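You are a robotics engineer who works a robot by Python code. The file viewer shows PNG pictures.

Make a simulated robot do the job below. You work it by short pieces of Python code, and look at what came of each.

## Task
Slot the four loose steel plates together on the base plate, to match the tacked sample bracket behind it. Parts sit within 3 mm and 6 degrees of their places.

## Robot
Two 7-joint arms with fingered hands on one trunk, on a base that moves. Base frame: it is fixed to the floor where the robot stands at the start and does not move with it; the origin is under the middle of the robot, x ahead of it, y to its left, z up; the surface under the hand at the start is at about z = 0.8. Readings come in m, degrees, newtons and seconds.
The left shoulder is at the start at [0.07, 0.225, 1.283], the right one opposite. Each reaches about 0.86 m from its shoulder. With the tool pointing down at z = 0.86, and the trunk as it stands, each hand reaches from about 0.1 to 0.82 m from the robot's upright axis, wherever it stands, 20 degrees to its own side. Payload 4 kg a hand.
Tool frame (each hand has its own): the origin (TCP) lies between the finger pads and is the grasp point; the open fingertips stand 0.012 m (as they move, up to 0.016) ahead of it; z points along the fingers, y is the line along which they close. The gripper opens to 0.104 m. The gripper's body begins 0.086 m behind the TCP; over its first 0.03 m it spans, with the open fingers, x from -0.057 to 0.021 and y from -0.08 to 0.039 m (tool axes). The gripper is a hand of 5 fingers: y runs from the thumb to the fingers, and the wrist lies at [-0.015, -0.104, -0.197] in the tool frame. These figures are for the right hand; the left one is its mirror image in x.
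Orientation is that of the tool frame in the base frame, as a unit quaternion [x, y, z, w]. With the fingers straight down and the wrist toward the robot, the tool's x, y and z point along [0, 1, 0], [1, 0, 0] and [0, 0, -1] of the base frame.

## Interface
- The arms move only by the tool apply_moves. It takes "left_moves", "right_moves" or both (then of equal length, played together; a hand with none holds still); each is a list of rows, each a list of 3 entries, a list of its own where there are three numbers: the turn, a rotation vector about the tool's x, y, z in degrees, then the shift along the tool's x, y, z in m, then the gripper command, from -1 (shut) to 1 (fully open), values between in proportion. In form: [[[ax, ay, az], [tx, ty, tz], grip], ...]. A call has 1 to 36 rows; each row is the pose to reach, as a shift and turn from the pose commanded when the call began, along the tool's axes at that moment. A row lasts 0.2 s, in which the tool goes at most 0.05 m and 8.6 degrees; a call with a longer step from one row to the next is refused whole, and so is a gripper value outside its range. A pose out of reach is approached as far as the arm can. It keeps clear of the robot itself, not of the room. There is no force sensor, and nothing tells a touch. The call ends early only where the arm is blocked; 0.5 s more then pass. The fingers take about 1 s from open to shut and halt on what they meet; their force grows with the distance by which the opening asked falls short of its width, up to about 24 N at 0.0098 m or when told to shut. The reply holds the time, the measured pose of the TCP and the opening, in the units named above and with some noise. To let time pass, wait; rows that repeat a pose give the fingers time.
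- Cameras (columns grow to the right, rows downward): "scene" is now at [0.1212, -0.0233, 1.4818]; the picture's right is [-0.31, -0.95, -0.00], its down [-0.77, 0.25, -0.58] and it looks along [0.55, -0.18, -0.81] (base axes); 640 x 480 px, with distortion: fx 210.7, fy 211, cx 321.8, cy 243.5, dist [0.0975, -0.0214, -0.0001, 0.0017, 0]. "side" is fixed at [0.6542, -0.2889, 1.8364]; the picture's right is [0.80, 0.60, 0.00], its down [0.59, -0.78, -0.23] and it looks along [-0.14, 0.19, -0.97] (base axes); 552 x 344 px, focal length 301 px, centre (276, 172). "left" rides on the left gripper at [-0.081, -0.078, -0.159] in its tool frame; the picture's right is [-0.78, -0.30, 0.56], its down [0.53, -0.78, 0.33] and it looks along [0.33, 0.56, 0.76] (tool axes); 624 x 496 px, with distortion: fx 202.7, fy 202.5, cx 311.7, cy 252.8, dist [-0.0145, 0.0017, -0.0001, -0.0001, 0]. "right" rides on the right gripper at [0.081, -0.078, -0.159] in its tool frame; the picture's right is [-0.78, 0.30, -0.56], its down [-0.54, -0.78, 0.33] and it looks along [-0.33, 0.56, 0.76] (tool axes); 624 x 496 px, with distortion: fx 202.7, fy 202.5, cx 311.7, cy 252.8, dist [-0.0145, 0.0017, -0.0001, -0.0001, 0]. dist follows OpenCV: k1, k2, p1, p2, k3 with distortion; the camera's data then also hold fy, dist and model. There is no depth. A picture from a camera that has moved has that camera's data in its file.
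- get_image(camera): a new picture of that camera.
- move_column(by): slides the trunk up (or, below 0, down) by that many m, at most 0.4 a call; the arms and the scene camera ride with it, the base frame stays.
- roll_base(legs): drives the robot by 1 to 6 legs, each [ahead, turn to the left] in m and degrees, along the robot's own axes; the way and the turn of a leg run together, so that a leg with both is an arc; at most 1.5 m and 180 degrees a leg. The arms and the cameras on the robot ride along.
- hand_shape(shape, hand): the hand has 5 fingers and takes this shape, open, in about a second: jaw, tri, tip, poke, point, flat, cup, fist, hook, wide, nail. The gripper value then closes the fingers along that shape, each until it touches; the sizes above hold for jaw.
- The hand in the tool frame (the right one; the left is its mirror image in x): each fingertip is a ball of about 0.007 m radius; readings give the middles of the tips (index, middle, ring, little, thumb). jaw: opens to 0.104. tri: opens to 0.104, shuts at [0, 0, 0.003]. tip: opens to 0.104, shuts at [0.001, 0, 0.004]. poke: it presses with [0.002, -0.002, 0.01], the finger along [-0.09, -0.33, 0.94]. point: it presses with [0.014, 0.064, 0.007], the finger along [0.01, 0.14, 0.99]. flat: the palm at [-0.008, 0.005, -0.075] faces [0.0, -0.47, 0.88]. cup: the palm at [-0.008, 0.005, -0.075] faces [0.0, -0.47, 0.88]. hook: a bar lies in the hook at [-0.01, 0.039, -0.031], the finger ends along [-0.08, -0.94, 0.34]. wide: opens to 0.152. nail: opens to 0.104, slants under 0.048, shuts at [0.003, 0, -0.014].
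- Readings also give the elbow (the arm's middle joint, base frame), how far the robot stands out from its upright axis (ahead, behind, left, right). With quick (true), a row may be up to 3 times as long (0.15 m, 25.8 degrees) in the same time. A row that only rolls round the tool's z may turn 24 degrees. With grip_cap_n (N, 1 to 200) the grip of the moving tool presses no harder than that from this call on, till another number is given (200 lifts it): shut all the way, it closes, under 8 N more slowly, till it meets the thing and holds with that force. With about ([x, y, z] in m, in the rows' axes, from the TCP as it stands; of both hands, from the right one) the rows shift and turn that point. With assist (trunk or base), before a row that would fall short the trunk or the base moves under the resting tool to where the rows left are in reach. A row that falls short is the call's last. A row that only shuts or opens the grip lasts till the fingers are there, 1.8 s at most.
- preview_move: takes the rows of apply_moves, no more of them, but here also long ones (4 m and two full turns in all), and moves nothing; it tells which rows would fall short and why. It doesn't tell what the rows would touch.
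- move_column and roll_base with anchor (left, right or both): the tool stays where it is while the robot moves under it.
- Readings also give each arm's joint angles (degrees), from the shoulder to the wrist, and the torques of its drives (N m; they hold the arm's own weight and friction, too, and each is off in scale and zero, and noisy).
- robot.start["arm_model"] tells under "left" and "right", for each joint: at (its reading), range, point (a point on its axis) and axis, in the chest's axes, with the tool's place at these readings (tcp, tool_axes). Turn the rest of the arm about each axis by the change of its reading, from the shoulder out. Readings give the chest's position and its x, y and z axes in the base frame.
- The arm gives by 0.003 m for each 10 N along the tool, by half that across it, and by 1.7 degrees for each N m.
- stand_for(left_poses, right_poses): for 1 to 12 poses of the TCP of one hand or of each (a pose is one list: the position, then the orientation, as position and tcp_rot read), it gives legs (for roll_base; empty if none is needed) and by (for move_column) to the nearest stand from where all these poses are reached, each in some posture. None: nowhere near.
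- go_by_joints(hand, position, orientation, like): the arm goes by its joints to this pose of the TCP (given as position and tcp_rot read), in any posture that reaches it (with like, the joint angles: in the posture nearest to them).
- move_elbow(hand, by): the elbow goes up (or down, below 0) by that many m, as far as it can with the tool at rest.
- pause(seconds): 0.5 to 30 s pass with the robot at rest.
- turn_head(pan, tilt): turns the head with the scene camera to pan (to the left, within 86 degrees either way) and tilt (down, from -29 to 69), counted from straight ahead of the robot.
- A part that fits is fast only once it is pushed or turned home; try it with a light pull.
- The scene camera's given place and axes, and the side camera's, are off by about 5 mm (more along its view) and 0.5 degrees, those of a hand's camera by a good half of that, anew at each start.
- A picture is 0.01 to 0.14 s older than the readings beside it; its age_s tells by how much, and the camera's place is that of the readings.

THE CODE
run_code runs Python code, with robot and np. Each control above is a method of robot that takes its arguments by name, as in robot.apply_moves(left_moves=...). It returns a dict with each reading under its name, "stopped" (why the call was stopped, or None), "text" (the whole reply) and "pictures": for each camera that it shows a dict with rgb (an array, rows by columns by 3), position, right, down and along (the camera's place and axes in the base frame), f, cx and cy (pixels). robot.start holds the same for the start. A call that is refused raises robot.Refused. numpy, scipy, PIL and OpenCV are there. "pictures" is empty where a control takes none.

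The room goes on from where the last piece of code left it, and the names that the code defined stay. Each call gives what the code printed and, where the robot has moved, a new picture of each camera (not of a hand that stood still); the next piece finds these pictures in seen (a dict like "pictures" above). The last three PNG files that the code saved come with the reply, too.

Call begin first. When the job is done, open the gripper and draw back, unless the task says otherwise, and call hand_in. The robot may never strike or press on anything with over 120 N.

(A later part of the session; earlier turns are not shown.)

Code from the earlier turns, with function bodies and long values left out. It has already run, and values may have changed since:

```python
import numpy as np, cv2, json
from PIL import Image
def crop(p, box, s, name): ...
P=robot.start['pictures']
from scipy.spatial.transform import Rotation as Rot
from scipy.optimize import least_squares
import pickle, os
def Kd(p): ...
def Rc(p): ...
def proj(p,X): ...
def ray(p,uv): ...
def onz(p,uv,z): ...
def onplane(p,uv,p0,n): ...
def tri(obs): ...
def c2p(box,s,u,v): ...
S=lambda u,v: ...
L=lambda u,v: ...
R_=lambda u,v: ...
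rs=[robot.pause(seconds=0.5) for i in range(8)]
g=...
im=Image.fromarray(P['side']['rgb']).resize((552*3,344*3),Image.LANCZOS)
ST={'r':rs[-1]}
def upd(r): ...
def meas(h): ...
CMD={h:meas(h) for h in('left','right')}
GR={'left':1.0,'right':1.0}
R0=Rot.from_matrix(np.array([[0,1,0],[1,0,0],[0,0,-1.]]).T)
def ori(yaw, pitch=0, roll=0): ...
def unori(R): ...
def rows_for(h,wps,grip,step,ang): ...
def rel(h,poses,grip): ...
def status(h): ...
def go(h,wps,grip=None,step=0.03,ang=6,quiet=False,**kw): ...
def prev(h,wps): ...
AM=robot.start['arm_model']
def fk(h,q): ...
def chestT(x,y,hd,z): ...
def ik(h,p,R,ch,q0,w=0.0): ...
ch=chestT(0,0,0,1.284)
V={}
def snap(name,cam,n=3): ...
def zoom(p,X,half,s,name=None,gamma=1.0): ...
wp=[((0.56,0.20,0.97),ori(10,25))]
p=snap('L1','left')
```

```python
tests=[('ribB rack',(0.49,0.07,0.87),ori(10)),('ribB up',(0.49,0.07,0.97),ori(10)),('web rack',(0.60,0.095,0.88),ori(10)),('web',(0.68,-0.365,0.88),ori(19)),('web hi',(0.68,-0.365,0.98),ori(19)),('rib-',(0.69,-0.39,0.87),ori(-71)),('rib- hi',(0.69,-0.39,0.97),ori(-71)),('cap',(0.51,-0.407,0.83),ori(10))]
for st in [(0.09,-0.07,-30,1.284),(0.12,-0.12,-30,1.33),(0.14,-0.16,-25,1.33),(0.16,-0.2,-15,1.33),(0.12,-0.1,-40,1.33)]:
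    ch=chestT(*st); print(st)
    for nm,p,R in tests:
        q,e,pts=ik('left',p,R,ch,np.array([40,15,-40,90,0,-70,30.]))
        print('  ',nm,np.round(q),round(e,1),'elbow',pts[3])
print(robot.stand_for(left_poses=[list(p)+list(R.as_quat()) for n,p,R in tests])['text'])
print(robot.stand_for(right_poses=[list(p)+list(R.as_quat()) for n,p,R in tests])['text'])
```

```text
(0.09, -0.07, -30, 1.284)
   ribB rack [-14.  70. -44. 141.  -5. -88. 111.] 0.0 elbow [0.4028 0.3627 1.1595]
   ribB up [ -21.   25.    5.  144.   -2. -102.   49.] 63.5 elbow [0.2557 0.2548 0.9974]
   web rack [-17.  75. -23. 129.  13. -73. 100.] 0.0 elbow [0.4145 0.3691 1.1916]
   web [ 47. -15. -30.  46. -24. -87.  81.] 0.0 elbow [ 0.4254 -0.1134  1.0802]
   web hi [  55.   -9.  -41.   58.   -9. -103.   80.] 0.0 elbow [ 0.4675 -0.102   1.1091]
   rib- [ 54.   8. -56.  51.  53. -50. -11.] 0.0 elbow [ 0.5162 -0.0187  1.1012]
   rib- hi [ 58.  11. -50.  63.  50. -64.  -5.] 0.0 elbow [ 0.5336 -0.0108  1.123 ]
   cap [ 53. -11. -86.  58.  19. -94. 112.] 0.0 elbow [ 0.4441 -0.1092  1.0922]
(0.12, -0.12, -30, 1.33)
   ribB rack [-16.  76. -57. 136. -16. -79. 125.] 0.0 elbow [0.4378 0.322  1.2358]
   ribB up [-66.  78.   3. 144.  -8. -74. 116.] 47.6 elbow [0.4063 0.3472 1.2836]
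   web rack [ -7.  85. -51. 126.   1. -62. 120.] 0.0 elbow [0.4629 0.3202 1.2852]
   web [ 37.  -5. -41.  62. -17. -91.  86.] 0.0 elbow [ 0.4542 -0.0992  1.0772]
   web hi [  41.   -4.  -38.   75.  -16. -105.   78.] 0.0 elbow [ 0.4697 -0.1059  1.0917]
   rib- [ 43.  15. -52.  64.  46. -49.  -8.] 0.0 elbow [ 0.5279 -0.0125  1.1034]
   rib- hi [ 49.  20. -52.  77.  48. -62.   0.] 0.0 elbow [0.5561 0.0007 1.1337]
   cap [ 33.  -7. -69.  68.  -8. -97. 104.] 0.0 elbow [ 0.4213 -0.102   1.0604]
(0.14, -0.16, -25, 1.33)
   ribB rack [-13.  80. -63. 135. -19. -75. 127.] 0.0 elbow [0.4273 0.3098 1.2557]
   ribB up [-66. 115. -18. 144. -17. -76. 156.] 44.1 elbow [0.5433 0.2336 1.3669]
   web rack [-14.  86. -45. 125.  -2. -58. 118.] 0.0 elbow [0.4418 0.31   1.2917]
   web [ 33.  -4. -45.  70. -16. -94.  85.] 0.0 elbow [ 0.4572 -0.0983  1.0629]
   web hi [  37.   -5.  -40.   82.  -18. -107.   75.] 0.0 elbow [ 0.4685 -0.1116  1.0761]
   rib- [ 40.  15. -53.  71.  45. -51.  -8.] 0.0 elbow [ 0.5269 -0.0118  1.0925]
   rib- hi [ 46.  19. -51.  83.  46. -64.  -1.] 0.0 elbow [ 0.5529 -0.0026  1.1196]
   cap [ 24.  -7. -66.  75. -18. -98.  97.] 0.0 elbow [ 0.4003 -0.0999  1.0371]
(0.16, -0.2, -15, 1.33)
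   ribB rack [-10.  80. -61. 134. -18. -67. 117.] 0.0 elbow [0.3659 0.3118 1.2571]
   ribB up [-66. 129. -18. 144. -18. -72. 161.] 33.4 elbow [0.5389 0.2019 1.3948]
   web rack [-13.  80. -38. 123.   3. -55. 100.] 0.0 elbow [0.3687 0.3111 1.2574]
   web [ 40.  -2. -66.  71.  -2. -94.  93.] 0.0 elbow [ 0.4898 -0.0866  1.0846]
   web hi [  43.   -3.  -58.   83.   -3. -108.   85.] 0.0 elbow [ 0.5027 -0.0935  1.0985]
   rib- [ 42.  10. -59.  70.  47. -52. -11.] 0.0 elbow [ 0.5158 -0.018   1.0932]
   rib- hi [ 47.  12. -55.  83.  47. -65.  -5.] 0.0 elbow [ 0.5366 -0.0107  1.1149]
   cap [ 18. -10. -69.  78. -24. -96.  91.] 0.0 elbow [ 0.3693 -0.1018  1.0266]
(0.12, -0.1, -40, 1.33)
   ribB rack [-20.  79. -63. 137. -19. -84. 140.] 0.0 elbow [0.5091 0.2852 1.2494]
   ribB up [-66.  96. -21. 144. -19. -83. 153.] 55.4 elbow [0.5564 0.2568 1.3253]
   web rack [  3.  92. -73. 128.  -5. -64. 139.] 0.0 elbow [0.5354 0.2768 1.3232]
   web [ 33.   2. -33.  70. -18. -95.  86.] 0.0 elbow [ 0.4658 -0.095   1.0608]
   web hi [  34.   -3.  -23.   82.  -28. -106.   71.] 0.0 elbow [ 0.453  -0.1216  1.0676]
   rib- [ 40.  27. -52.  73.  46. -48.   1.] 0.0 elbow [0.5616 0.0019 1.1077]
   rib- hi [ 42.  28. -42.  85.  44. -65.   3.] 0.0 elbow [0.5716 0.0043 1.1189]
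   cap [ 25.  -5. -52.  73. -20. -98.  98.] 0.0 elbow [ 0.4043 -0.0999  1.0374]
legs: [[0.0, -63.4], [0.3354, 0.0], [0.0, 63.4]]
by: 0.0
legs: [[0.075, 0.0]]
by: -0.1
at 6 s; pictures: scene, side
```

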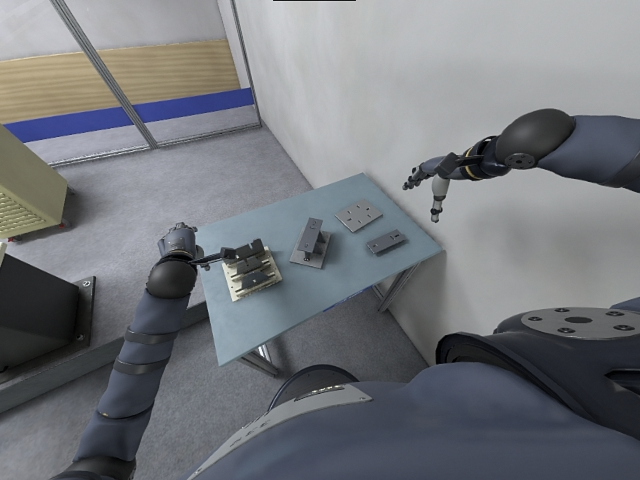

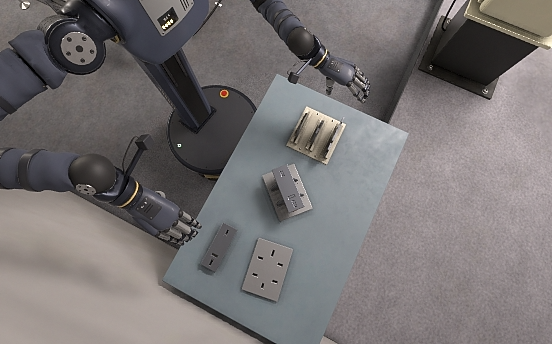

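```python
for st in [(0.08,-0.008,-12,1.284),(0.08,0,0,1.284)]:
    ch=chestT(*st); print(st)
    for nm,p,R in tests:
        q,e,pts=ik('right',p,R,ch,np.array([45,25,-50,80,20,-70,30.]))
        print('  ',nm,np.round(q),round(e,1),'elbow',pts[3])
go('left',[((0.50,0.25,1.02),ori(10,25))])
go('right',[((0.46,-0.30,1.05),ori(10,10))])
r=upd(robot.move_elbow(hand='right',by=-0.2)); print(status('right'), r['stands out'])
```

```text
(0.08, -0.008, -12, 1.284)
   ribB rack [ 40.  -1. -85.  97.   6. -85.  68.] 0.0 elbow [ 0.3164 -0.2629  1.0337]
   ribB up [ 73.  -3. -98. 106.  34. -87.  90.] 0.0 elbow [ 0.4153 -0.2721  1.1843]
   web rack [ 54. -10. -86.  72.  20. -71.  65.] 0.0 elbow [ 0.3741 -0.2213  1.0982]
   web [ 48.  34. -52.  68.  61. -50. -10.] 0.0 elbow [ 0.2797 -0.4557  1.105 ]
   web hi [ 55.  38. -49.  77.  62. -62.  -4.] 0.0 elbow [ 0.2844 -0.4763  1.1387]
   rib- [ 49.  13. -44.  56.   3. -87.  86.] 0.0 elbow [ 0.3374 -0.3562  1.0823]
   rib- hi [  52.   13.  -35.   67.   -1. -100.   77.] 0.0 elbow [ 0.3464 -0.3602  1.0958]
   cap [ 22.  58. -48.  99.  47. -39.  16.] 0.0 elbow [ 0.1253 -0.5266  1.117 ]
(0.08, 0, 0, 1.284)
   ribB rack [ 33.  10. -75. 106.   1. -90.  67.] 0.0 elbow [ 0.3332 -0.2633  1.0117]
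   ribB up [  78.    9. -102.  116.   37.  -90.  101.] 0.0 elbow [ 0.4704 -0.2597  1.2114]
   web rack [ 54.   6. -83.  85.  19. -76.  72.] 0.0 elbow [ 0.4183 -0.2374  1.0917]
   web [ 27.  43. -22.  79.  55. -57. -13.] 0.0 elbow [ 0.2771 -0.4445  1.0724]
   web hi [ 36.  52. -28.  88.  61. -65.  -4.] 0.0 elbow [ 0.2873 -0.4792  1.1239]
   rib- [ 32.  17. -11.  72. -15. -91.  72.] 0.0 elbow [ 0.3346 -0.3159  1.0256]
   rib- hi [  48.   38.  -42.   82.   17. -104.   89.] 0.0 elbow [ 0.3602 -0.4174  1.1171]
   cap [  9.  78. -49. 104.  37. -24.  40.] 0.0 elbow [ 0.1763 -0.5443  1.2036]
left p=[0.5026 0.2495 1.0196] ypr=[ 9.8  24.92 -0.01] err_mm=[ 2.6 -0.5 -0.4] w=0.1037 q=[2.3, 29.1, -13.8, 134.4, -5.5, -75.6, 37.9] elbow=[0.0982, 0.3811, 0.995] chest=[0.0002, 0.0006, 1.285]
right p=[ 0.4607 -0.2996  1.0501] ypr=[ 9.95  9.75 -0.2 ] err_mm=[0.7 0.4 0.1] w=0.1037 q=[24.2, 83.7, -34.3, 134.2, 44.5, -52.2, 50.5] elbow=[0.1055, -0.5511, 1.2469] chest=[0.0015, 0.0005, 1.2845]
right p=[ 0.4608 -0.3001  1.0496] ypr=[ 9.95  9.75 -0.2 ] err_mm=[ 0.8 -0.1 -0.4] w=0.1037 q=[3.3, 43.1, 7.6, 134.0, 42.4, -83.1, 16.6] elbow=[0.1016, -0.4541, 1.0452] chest=[-0.0, 0.0001, 1.2829] [0.567, 0.27, 0.453, 0.531]
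at 10 s; pictures: scene, right, left, side
```

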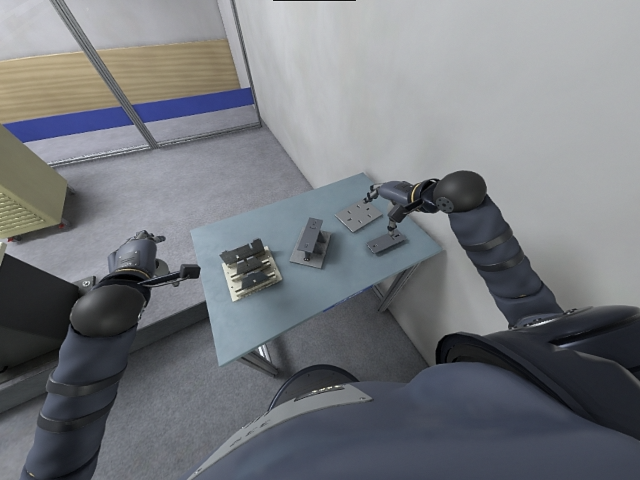

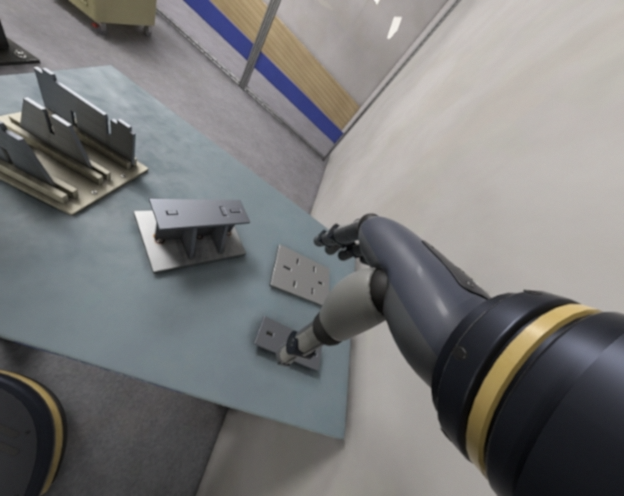

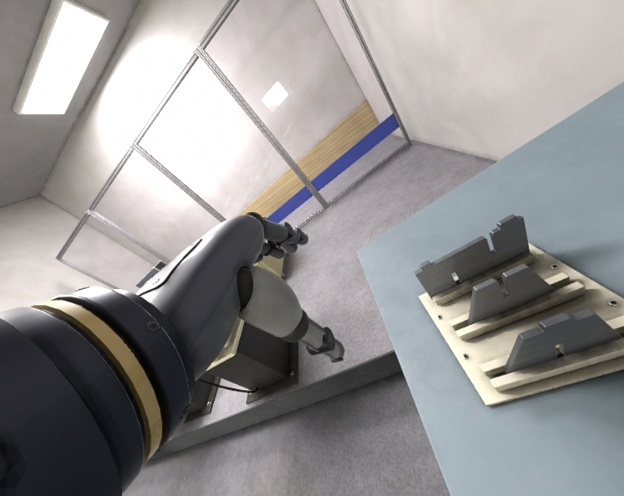

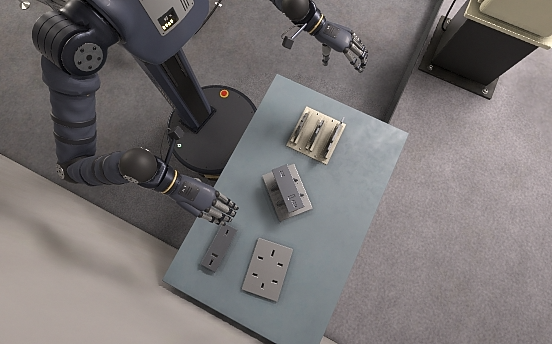

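```python
r=upd(robot.roll_base(legs=[[0.08,-8]])); print(r['stopped'], r['robot x, y, heading'], r['stands out'])
r=upd(robot.pause(seconds=1.0))
for h in('left','right'): CMD[h]=meas(h); print(status(h))
```

```text
None [0.0769, -0.0061, -8.2] [0.565, 0.27, 0.452, 0.532]
left p=[0.6096 0.1723 1.0188] ypr=[ 1.91 24.91 -0.01] err_mm=[0. 0. 0.] w=0.1037 q=[2.4, 29.0, -13.8, 134.5, -5.4, -75.9, 37.8] elbow=[0.2334, 0.3575, 0.9935] chest=[0.0777, -0.0041, 1.2836]
right p=[ 0.4919 -0.367   1.0499] ypr=[ 1.88  9.82 -0.08] err_mm=[0. 0. 0.] w=0.1037 q=[3.2, 43.3, 7.5, 134.0, 42.5, -83.0, 16.7] elbow=[0.1153, -0.4692, 1.0456] chest=[0.0777, -0.0041, 1.2836]
at 13 s; pictures: scene, right, left, side
```

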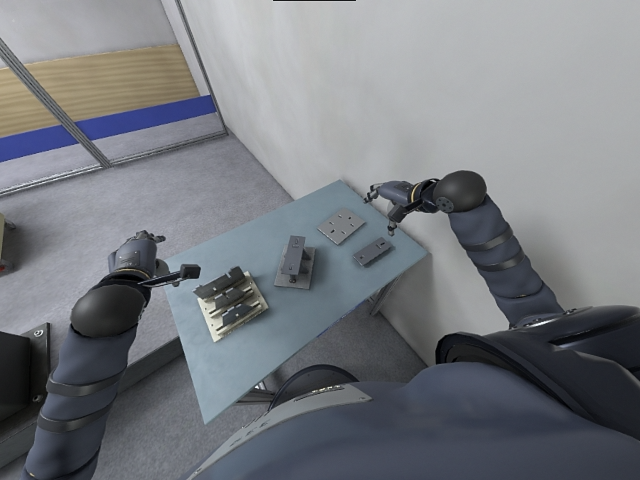

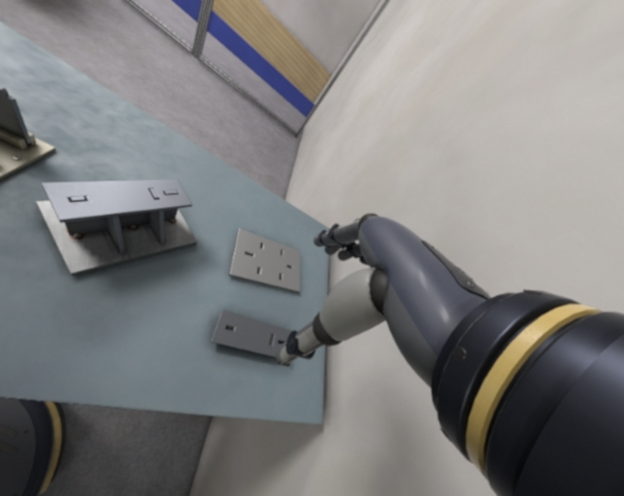

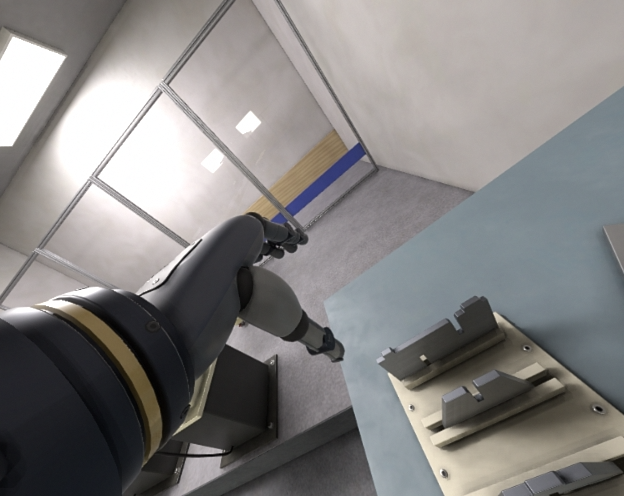

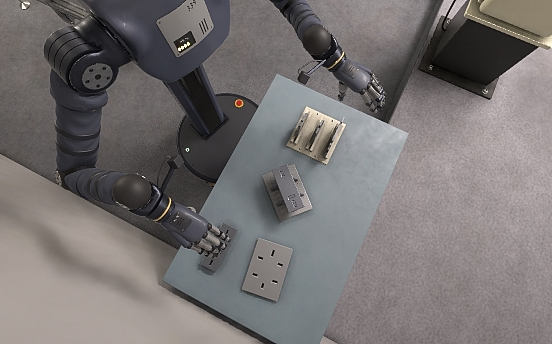

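```python
_snap=snap
def snap(name,cam,n=3):
    p=_snap(name,cam,n); p['cmd']=dict(CMD); return p
def view(name,h,p,R,via=[]):
    wp=via+[(p,R)]
    t=prev(h,wp)
    if not t.startswith('every row'):
        print(name,'PREVIEW:',t[:500]); return None
    ok=go(h,wp,quiet=True); upd(robot.pause(seconds=0.5)); print(name,status(h))
    return snap(name,h)
def sheet(names,fn,cols=2):
    ims=[V[n]['rgb'] for n in names if n in V]
    while len(ims)%cols: ims.append(np.zeros_like(ims[0]))
    Image.fromarray(np.vstack([np.hstack(ims[i:i+cols]) for i in range(0,len(ims),cols)])).save(fn)
for k in ['L0','L1','R0','H0']: V.pop(k)
snap('L2','left'); snap('R1','right')
view('L3','left',(0.53,0.19,0.95),ori(5,25))
view('L4','left',(0.59,0.15,0.95),ori(5,3))
view('L5','left',(0.64,0.08,0.95),ori(-35,0))
view('L6','left',(0.62,0.02,0.96),ori(-70,5))
view('L7','left',(0.66,-0.08,0.96),ori(-50,10))
sheet(['L2','L3','L4','L5','L6','L7'],'a.png')
```

```text
L3 left p=[0.5294 0.1903 0.9504] ypr=[ 5.   25.   -0.11] err_mm=[-0.6  0.3  0.4] w=0.1037 q=[-21.4, 28.0, -12.5, 138.7, -21.4, -62.7, 47.1] elbow=[0.1113, 0.3703, 1.0033] chest=[0.0776, -0.0041, 1.2837]
L4 left p=[0.5899 0.1512 0.9485] ypr=[5.02 3.09 0.19] err_mm=[-0.1  1.2 -1.5] w=0.1037 q=[8.7, 21.5, -16.1, 124.6, 1.6, -92.4, 34.6] elbow=[0.2633, 0.3126, 0.9815] chest=[0.0781, -0.0049, 1.2827]
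L5 left p=[0.6379 0.0814 0.9495] ypr=[-34.72  -0.2    0.11] err_mm=[-2.1  1.4 -0.5] w=0.1037 q=[24.0, 24.4, -21.7, 107.6, 32.5, -81.8, 3.1] elbow=[0.3338, 0.3193, 1.016] chest=[0.0779, -0.0048, 1.2827]
L6 left p=[0.619  0.0202 0.96  ] ypr=[-69.71   4.92   0.17] err_mm=[-1.   0.2  0. ] w=0.1037 q=[30.0, 24.5, -26.4, 100.6, 57.0, -78.2, -27.7] elbow=[0.3629, 0.3118, 1.0298] chest=[0.0778, -0.0048, 1.2827]
L7 left p=[ 0.6585 -0.0794  0.961 ] ypr=[-50.12   9.69   0.14] err_mm=[-1.5  0.6  1. ] w=0.1037 q=[33.4, 11.8, -34.2, 95.0, 32.4, -68.7, -3.4] elbow=[0.3787, 0.2362, 1.0237] chest=[0.0783, -0.0053, 1.2834]
at 23 s; pictures: scene, left, side, a.png
```

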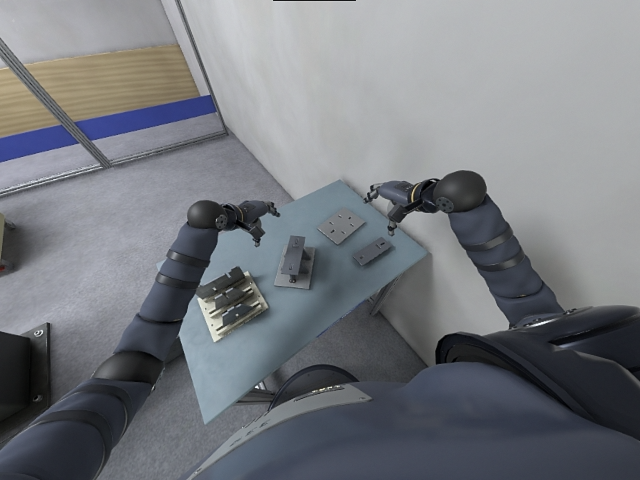

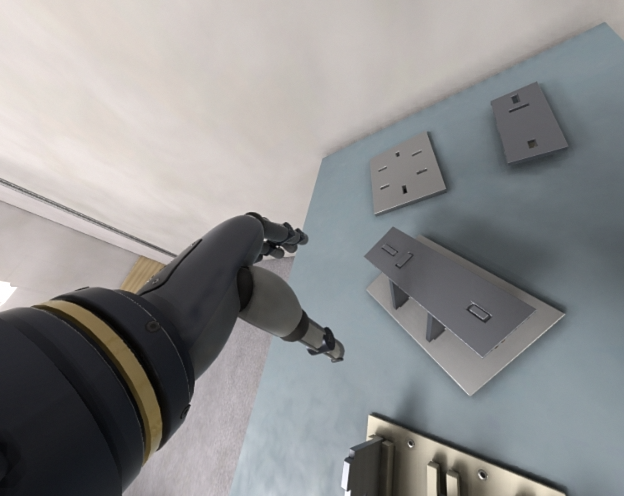

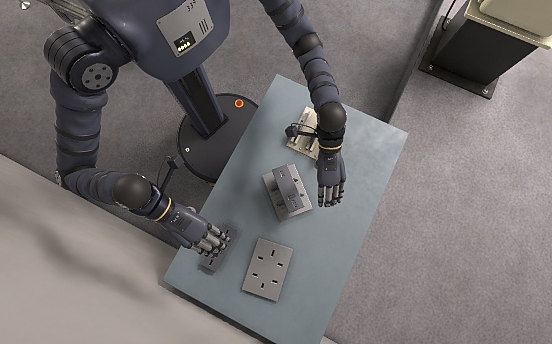

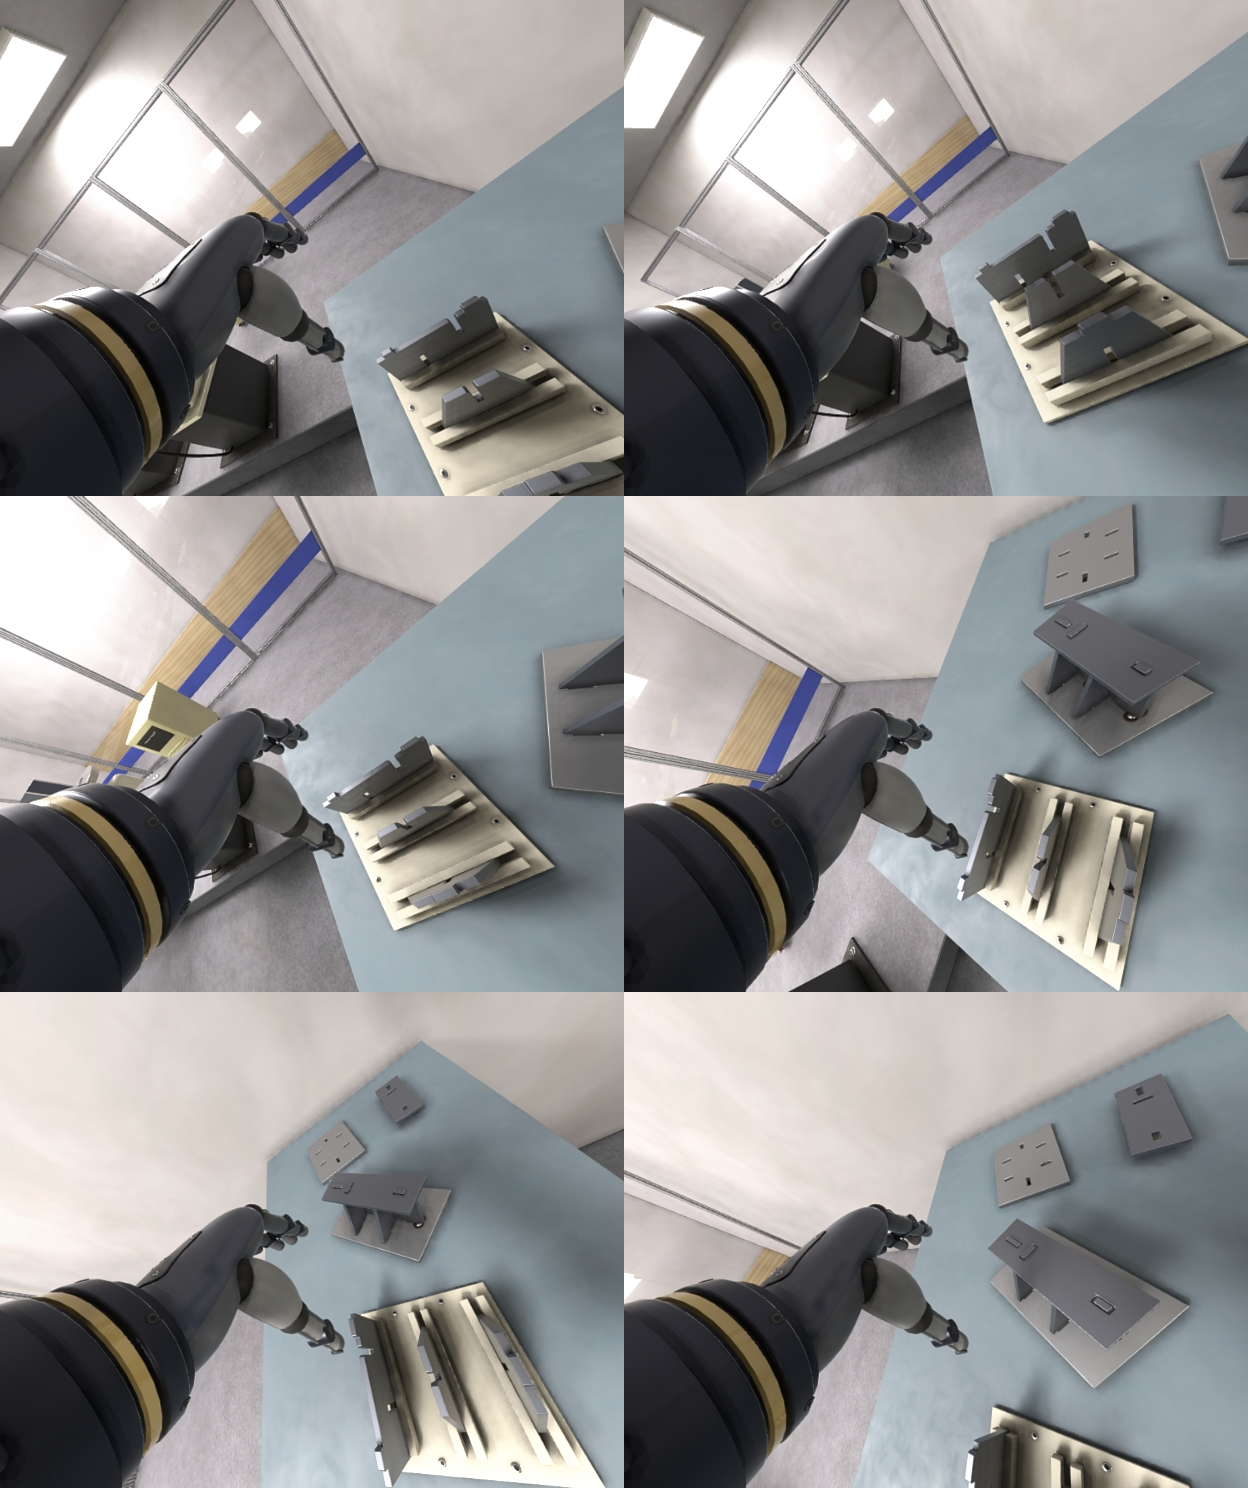

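```python
go('right',[((0.42,-0.42,1.08),ori(2,10))])
view('L8','left',(0.75,-0.23,0.95),ori(-42,20))
view('L9','left',(0.72,-0.27,0.97),ori(-55,30))
view('L10','left',(0.76,-0.18,0.98),ori(-25,10))
sheet(['L8','L9','L10'],'a.png')
for n,f in(('L8','b.png'),('L9','c.png')):
    if n in V: zoom(V[n],(0.68,-0.365,0.815),100,5,f)
```

```text
right p=[ 0.4213 -0.4205  1.0826] ypr=[ 1.95 10.07 -0.01] err_mm=[ 1.3 -0.5  2.6] w=0.1037 q=[-12.6, 44.4, 35.4, 138.8, 59.2, -85.4, 7.5] elbow=[0.0523, -0.4702, 1.0568] chest=[0.0782, -0.0047, 1.2827]
L8 left p=[ 0.7486 -0.2296  0.9506] ypr=[-42.25  19.69   0.1 ] err_mm=[-1.4  0.4  0.6] w=0.1038 q=[51.1, -5.2, -50.0, 55.4, 22.4, -39.6, 13.9] elbow=[0.4318, 0.128, 1.0868] chest=[0.0785, -0.006, 1.2842]
L9 left p=[ 0.7188 -0.2677  0.9701] ypr=[-54.85  29.94   0.12] err_mm=[-1.2  2.3  0.1] w=0.1038 q=[54.1, -0.2, -63.0, 59.3, 38.7, -24.3, 7.9] elbow=[0.4455, 0.1497, 1.0995] chest=[0.0774, -0.0055, 1.2842]
L10 left p=[ 0.7569 -0.1801  0.9806] ypr=[-24.74  10.09  -0.2 ] err_mm=[-3.1 -0.1  0.6] w=0.1038 q=[59.2, -1.4, -58.3, 60.1, 19.9, -59.1, 38.2] elbow=[0.4575, 0.1411, 1.1246] chest=[0.0765, -0.0052, 1.2841]
b.png box (373, 160, 573, 360) s 5
c.png box (339, 200, 539, 400) s 5
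at 30 s; pictures: scene, right, left, side, a.png, b.png, c.png
```

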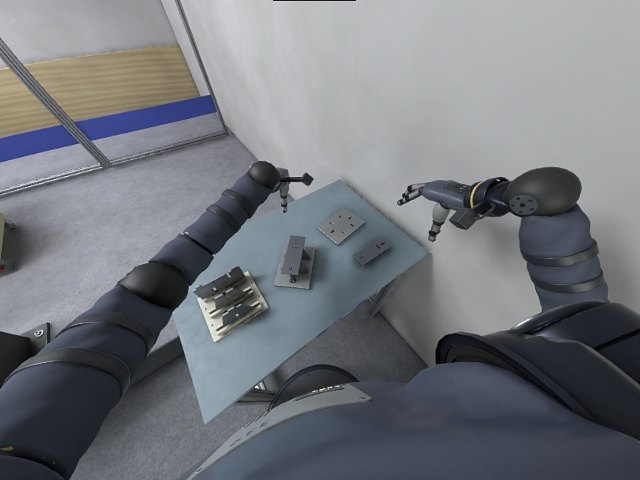

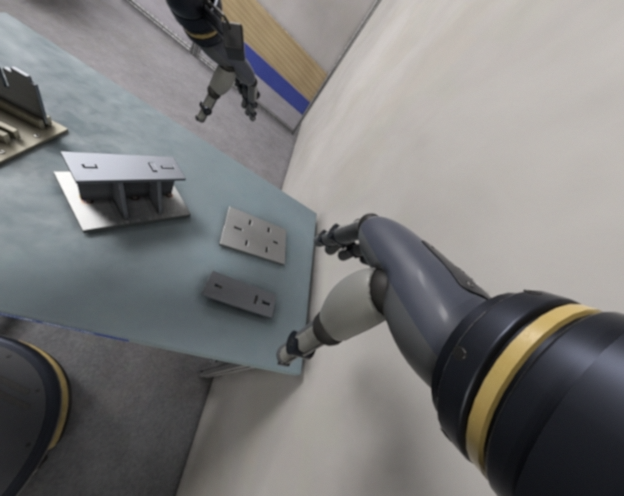

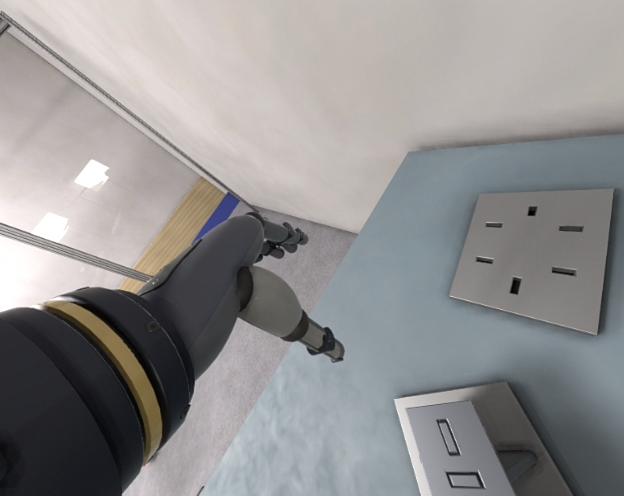

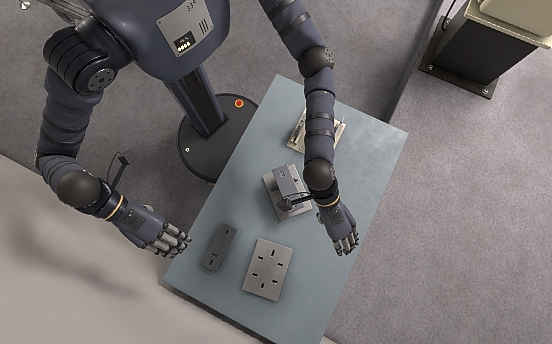

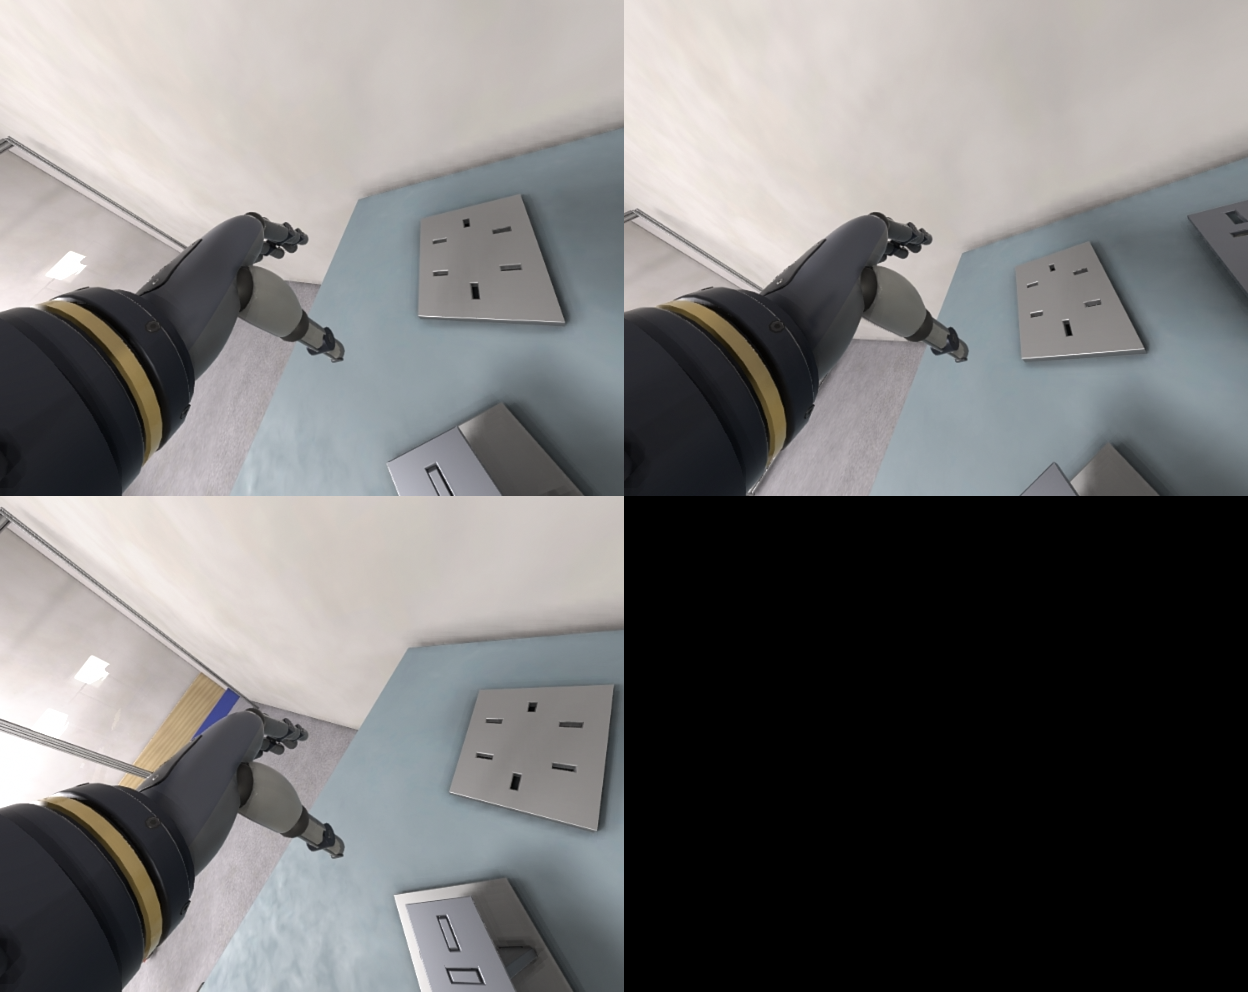

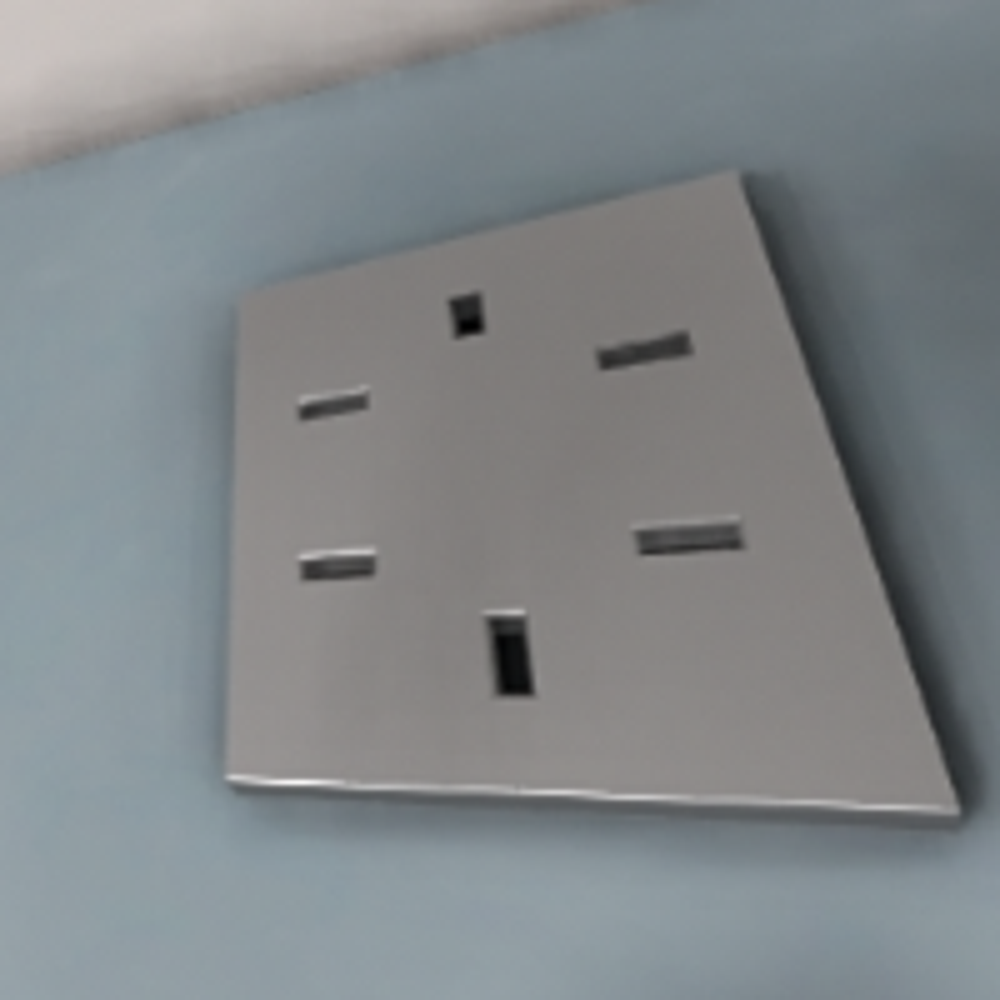

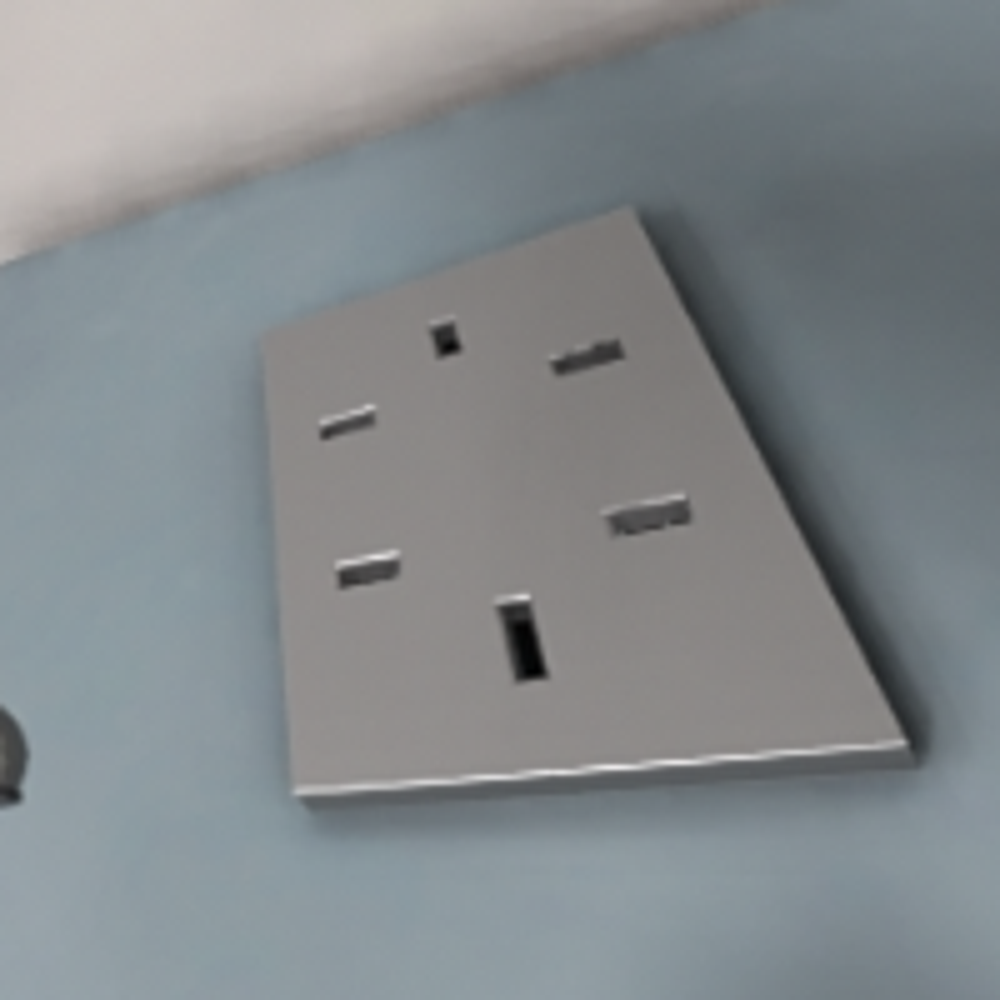

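```python
go('left',[((0.66,0.05,1.02),ori(-20,15)),((0.58,0.33,1.02),ori(0,25))])
view('R2','right',(0.53,-0.46,0.90),ori(10,0),via=[((0.5,-0.42,1.0),ori(10,5))])
view('R3','right',(0.69,-0.42,0.88),ori(19,0),via=[((0.62,-0.42,0.92),ori(15,0))])
view('R4','right',(0.74,-0.43,0.90),ori(5,20))
view('R5','right',(0.68,-0.42,0.90),ori(-30,0))
view('R6','right',(0.64,-0.39,0.90),ori(-71,0))
view('R7','right',(0.50,-0.42,0.92),ori(-60,0))
sheet(['R2','R3','R4','R5','R6','R7'],'a.png')
```

```text
left p=[0.5774 0.3269 1.0225] ypr=[-0.05 24.99 -0.15] err_mm=[-2.6 -3.1  2.5] w=0.1038 q=[7.0, 101.4, -44.9, 133.6, -13.0, -44.5, 112.6] elbow=[0.2319, 0.5306, 1.339] chest=[0.0785, -0.0058, 1.2861]
R2 right p=[ 0.5297 -0.4611  0.9012] ypr=[10.3   0.22 -0.26] err_mm=[-0.3 -1.1  1.2] w=0.1037 q=[4.7, 43.0, 1.5, 99.4, 52.1, -66.2, -13.7] elbow=[0.1258, -0.4679, 1.0444] chest=[0.0781, -0.0052, 1.2829]
R3 right p=[ 0.6907 -0.4197  0.8803] ypr=[18.8  -0.25 -0.04] err_mm=[0.7 0.3 0.3] w=0.1037 q=[38.4, 28.0, -16.8, 61.4, 49.9, -62.9, -30.3] elbow=[0.2922, -0.414, 1.0656] chest=[0.0781, -0.0052, 1.2829]
R4 right p=[ 0.7418 -0.4311  0.8999] ypr=[ 4.76 20.13  0.06] err_mm=[ 1.8 -1.1 -0.1] w=0.1037 q=[32.4, 24.4, -9.3, 64.5, 45.7, -41.1, -23.8] elbow=[0.2753, -0.3946, 1.0375] chest=[0.0783, -0.0051, 1.2829]
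R5 right p=[ 0.6798 -0.4189  0.9019] ypr=[-29.74   0.16   0.04] err_mm=[-0.2  1.1  1.9] w=0.1037 q=[30.6, 15.1, -5.7, 78.8, 1.8, -74.1, 24.0] elbow=[0.285, -0.3458, 1.0184] chest=[0.0783, -0.005, 1.2829]
R6 right p=[ 0.6417 -0.3897  0.9004] ypr=[-70.77  -0.11   0.02] err_mm=[1.7 0.3 0.4] w=0.1037 q=[32.2, 12.4, -17.5, 80.4, -15.8, -97.6, 70.1] elbow=[0.294, -0.3314, 1.0209] chest=[0.0783, -0.0051, 1.2825]
R7 right p=[ 0.4993 -0.4176  0.9186] ypr=[-60.09  -0.05   0.25] err_mm=[-0.7  2.4 -1.4] w=0.1037 q=[7.5, 26.1, -8.4, 116.5, -5.4, -101.6, 60.4] elbow=[0.1521, -0.387, 0.9914] chest=[0.0795, -0.0051, 1.2827]
at 48 s; pictures: scene, right, left, side, a.png
```

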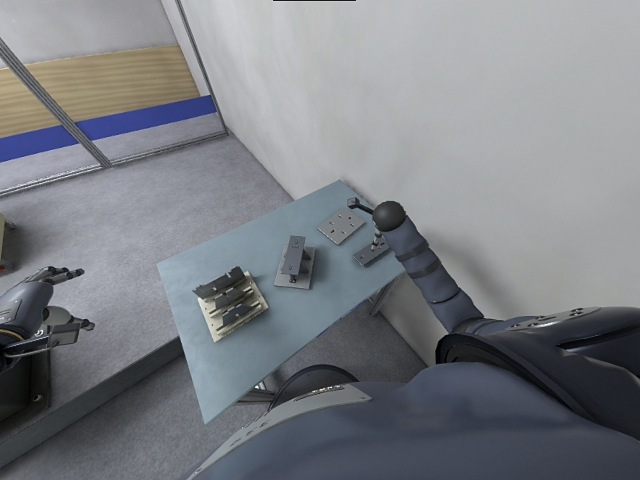

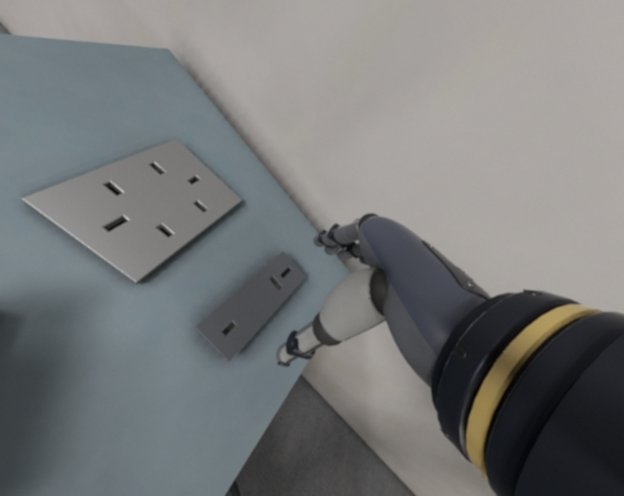

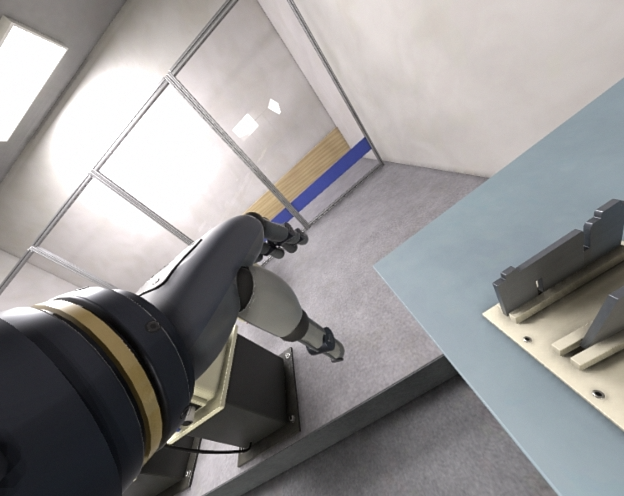

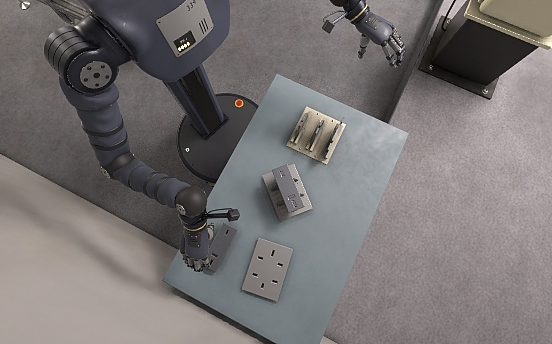

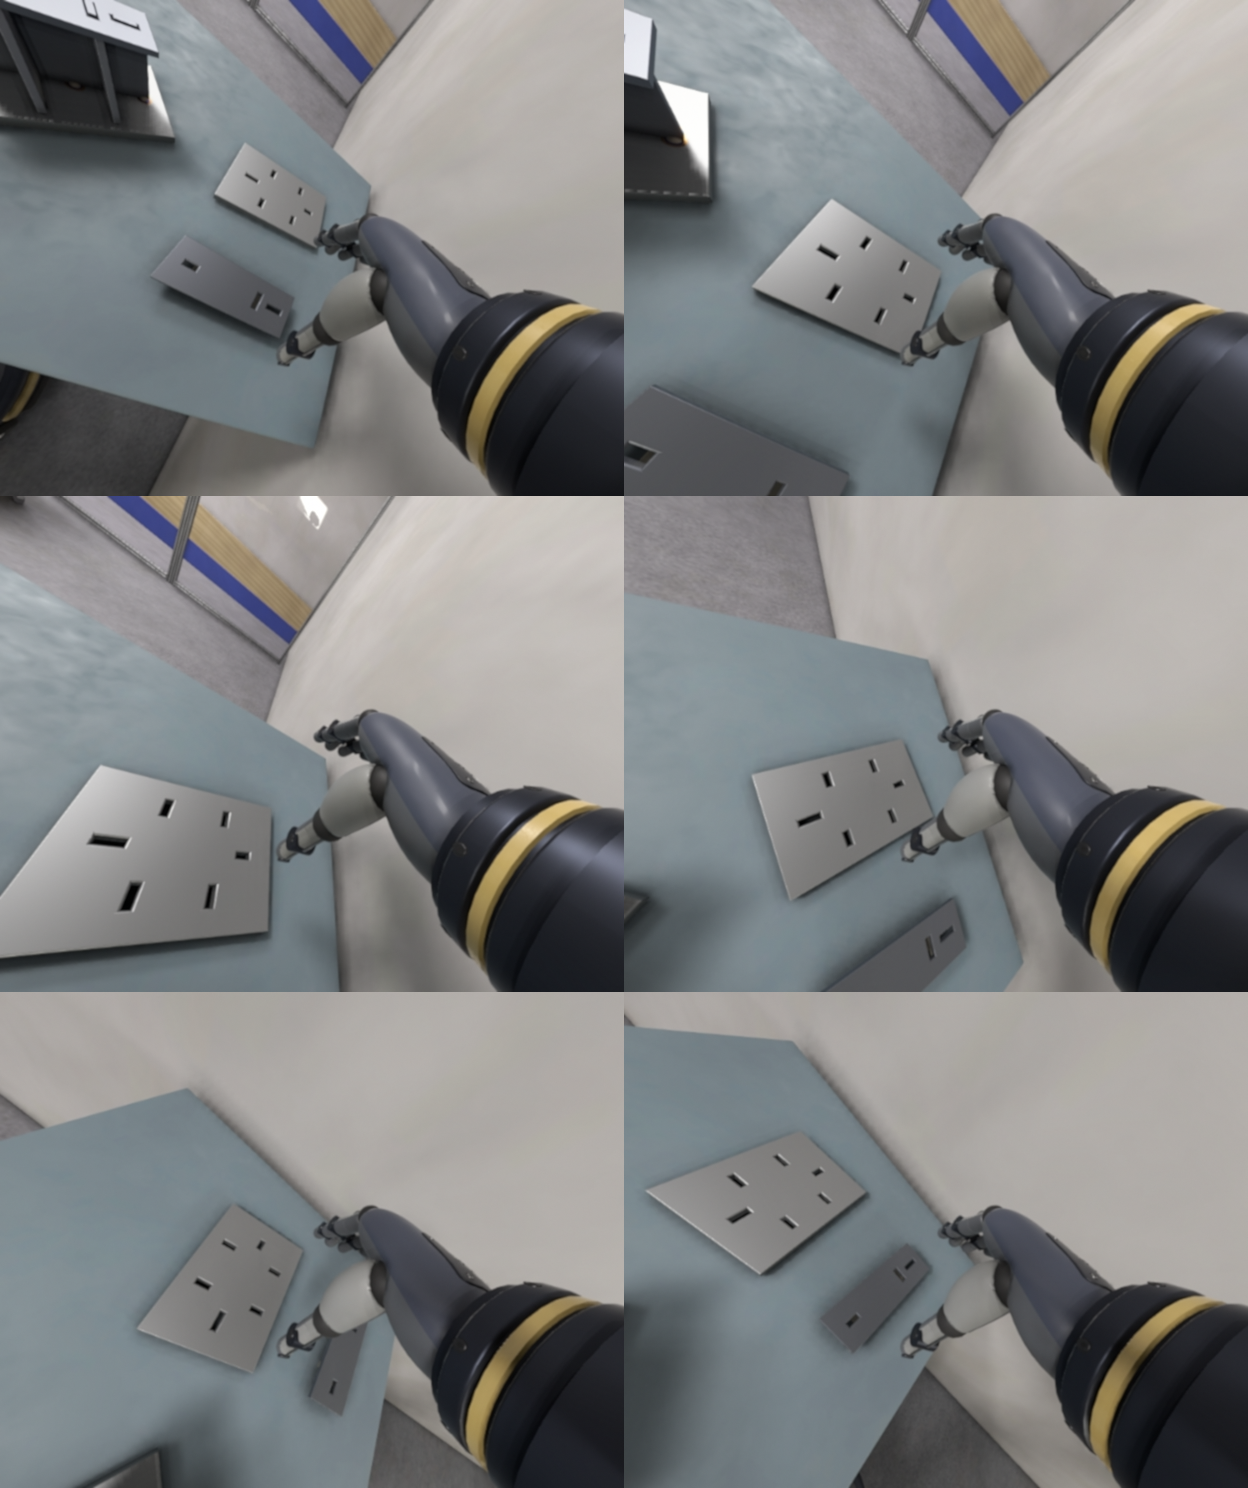

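```python
view('R8','right',(0.57,-0.47,0.90),ori(5,22))
view('R9','right',(0.58,-0.25,0.97),ori(10,5),via=[((0.55,-0.4,0.97),ori(10,10))])
view('R10','right',(0.58,0.0,0.95),ori(10,0))
view('R11','right',(0.56,0.0,0.955),ori(10,25))
view('R12','right',(0.60,0.09,0.95),ori(45,0))
view('R13','right',(0.54,0.07,0.95),ori(10,0))
sheet(['R8','R9','R10','R11','R12','R13'],'a.png')
pickle.dump(V,open('V.pkl','wb'))
```

```text
R8 right p=[ 0.5706 -0.4698  0.8995] ypr=[ 5.11 21.7   0.01] err_mm=[ 0.6  0.2 -0.5] w=0.1037 q=[3.2, 62.0, -22.1, 96.7, 49.7, -18.6, 10.9] elbow=[0.1035, -0.5263, 1.1248] chest=[0.0794, -0.0054, 1.2829]
R9 right p=[ 0.5805 -0.249   0.9695] ypr=[9.74 4.97 0.15] err_mm=[ 0.5  1.  -0.5] w=0.1037 q=[28.5, 40.2, -36.2, 116.3, 31.9, -73.0, 29.0] elbow=[0.2253, -0.4599, 1.0623] chest=[0.0781, -0.0042, 1.2837]
R10 right p=[0.578  0.0004 0.9495] ypr=[ 9.82  0.06 -0.25] err_mm=[-2.   0.4 -0.5] w=0.1037 q=[37.3, 3.7, -56.7, 100.9, 9.0, -89.8, 43.0] elbow=[0.3224, -0.2719, 1.0275] chest=[0.0784, -0.0057, 1.2831]
R11 right p=[ 0.5602 -0.0009  0.9552] ypr=[ 9.73 24.94  0.34] err_mm=[ 0.2 -0.9  0.2] w=0.1037 q=[27.2, 13.0, -65.7, 113.6, -18.2, -73.6, 55.2] elbow=[0.2632, -0.3125, 0.9974] chest=[0.0782, -0.0057, 1.2833]
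R12 right p=[0.5994 0.0903 0.9502] ypr=[45.18 -0.15  0.06] err_mm=[-0.6  0.3  0.2] w=0.1037 q=[50.9, -0.3, -65.4, 83.5, 36.6, -69.1, 16.6] elbow=[0.3787, -0.2559, 1.0826] chest=[0.0775, -0.0054, 1.2829]
R13 right p=[0.5403 0.0725 0.9487] ypr=[9.98 0.09 0.07] err_mm=[ 0.3  2.5 -1.3] w=0.1037 q=[43.9, -1.5, -70.9, 99.0, 10.5, -92.7, 58.4] elbow=[0.3521, -0.242, 1.0498] chest=[0.0774, -0.0056, 1.2832]
at 64 s; pictures: scene, right, side, a.png
```

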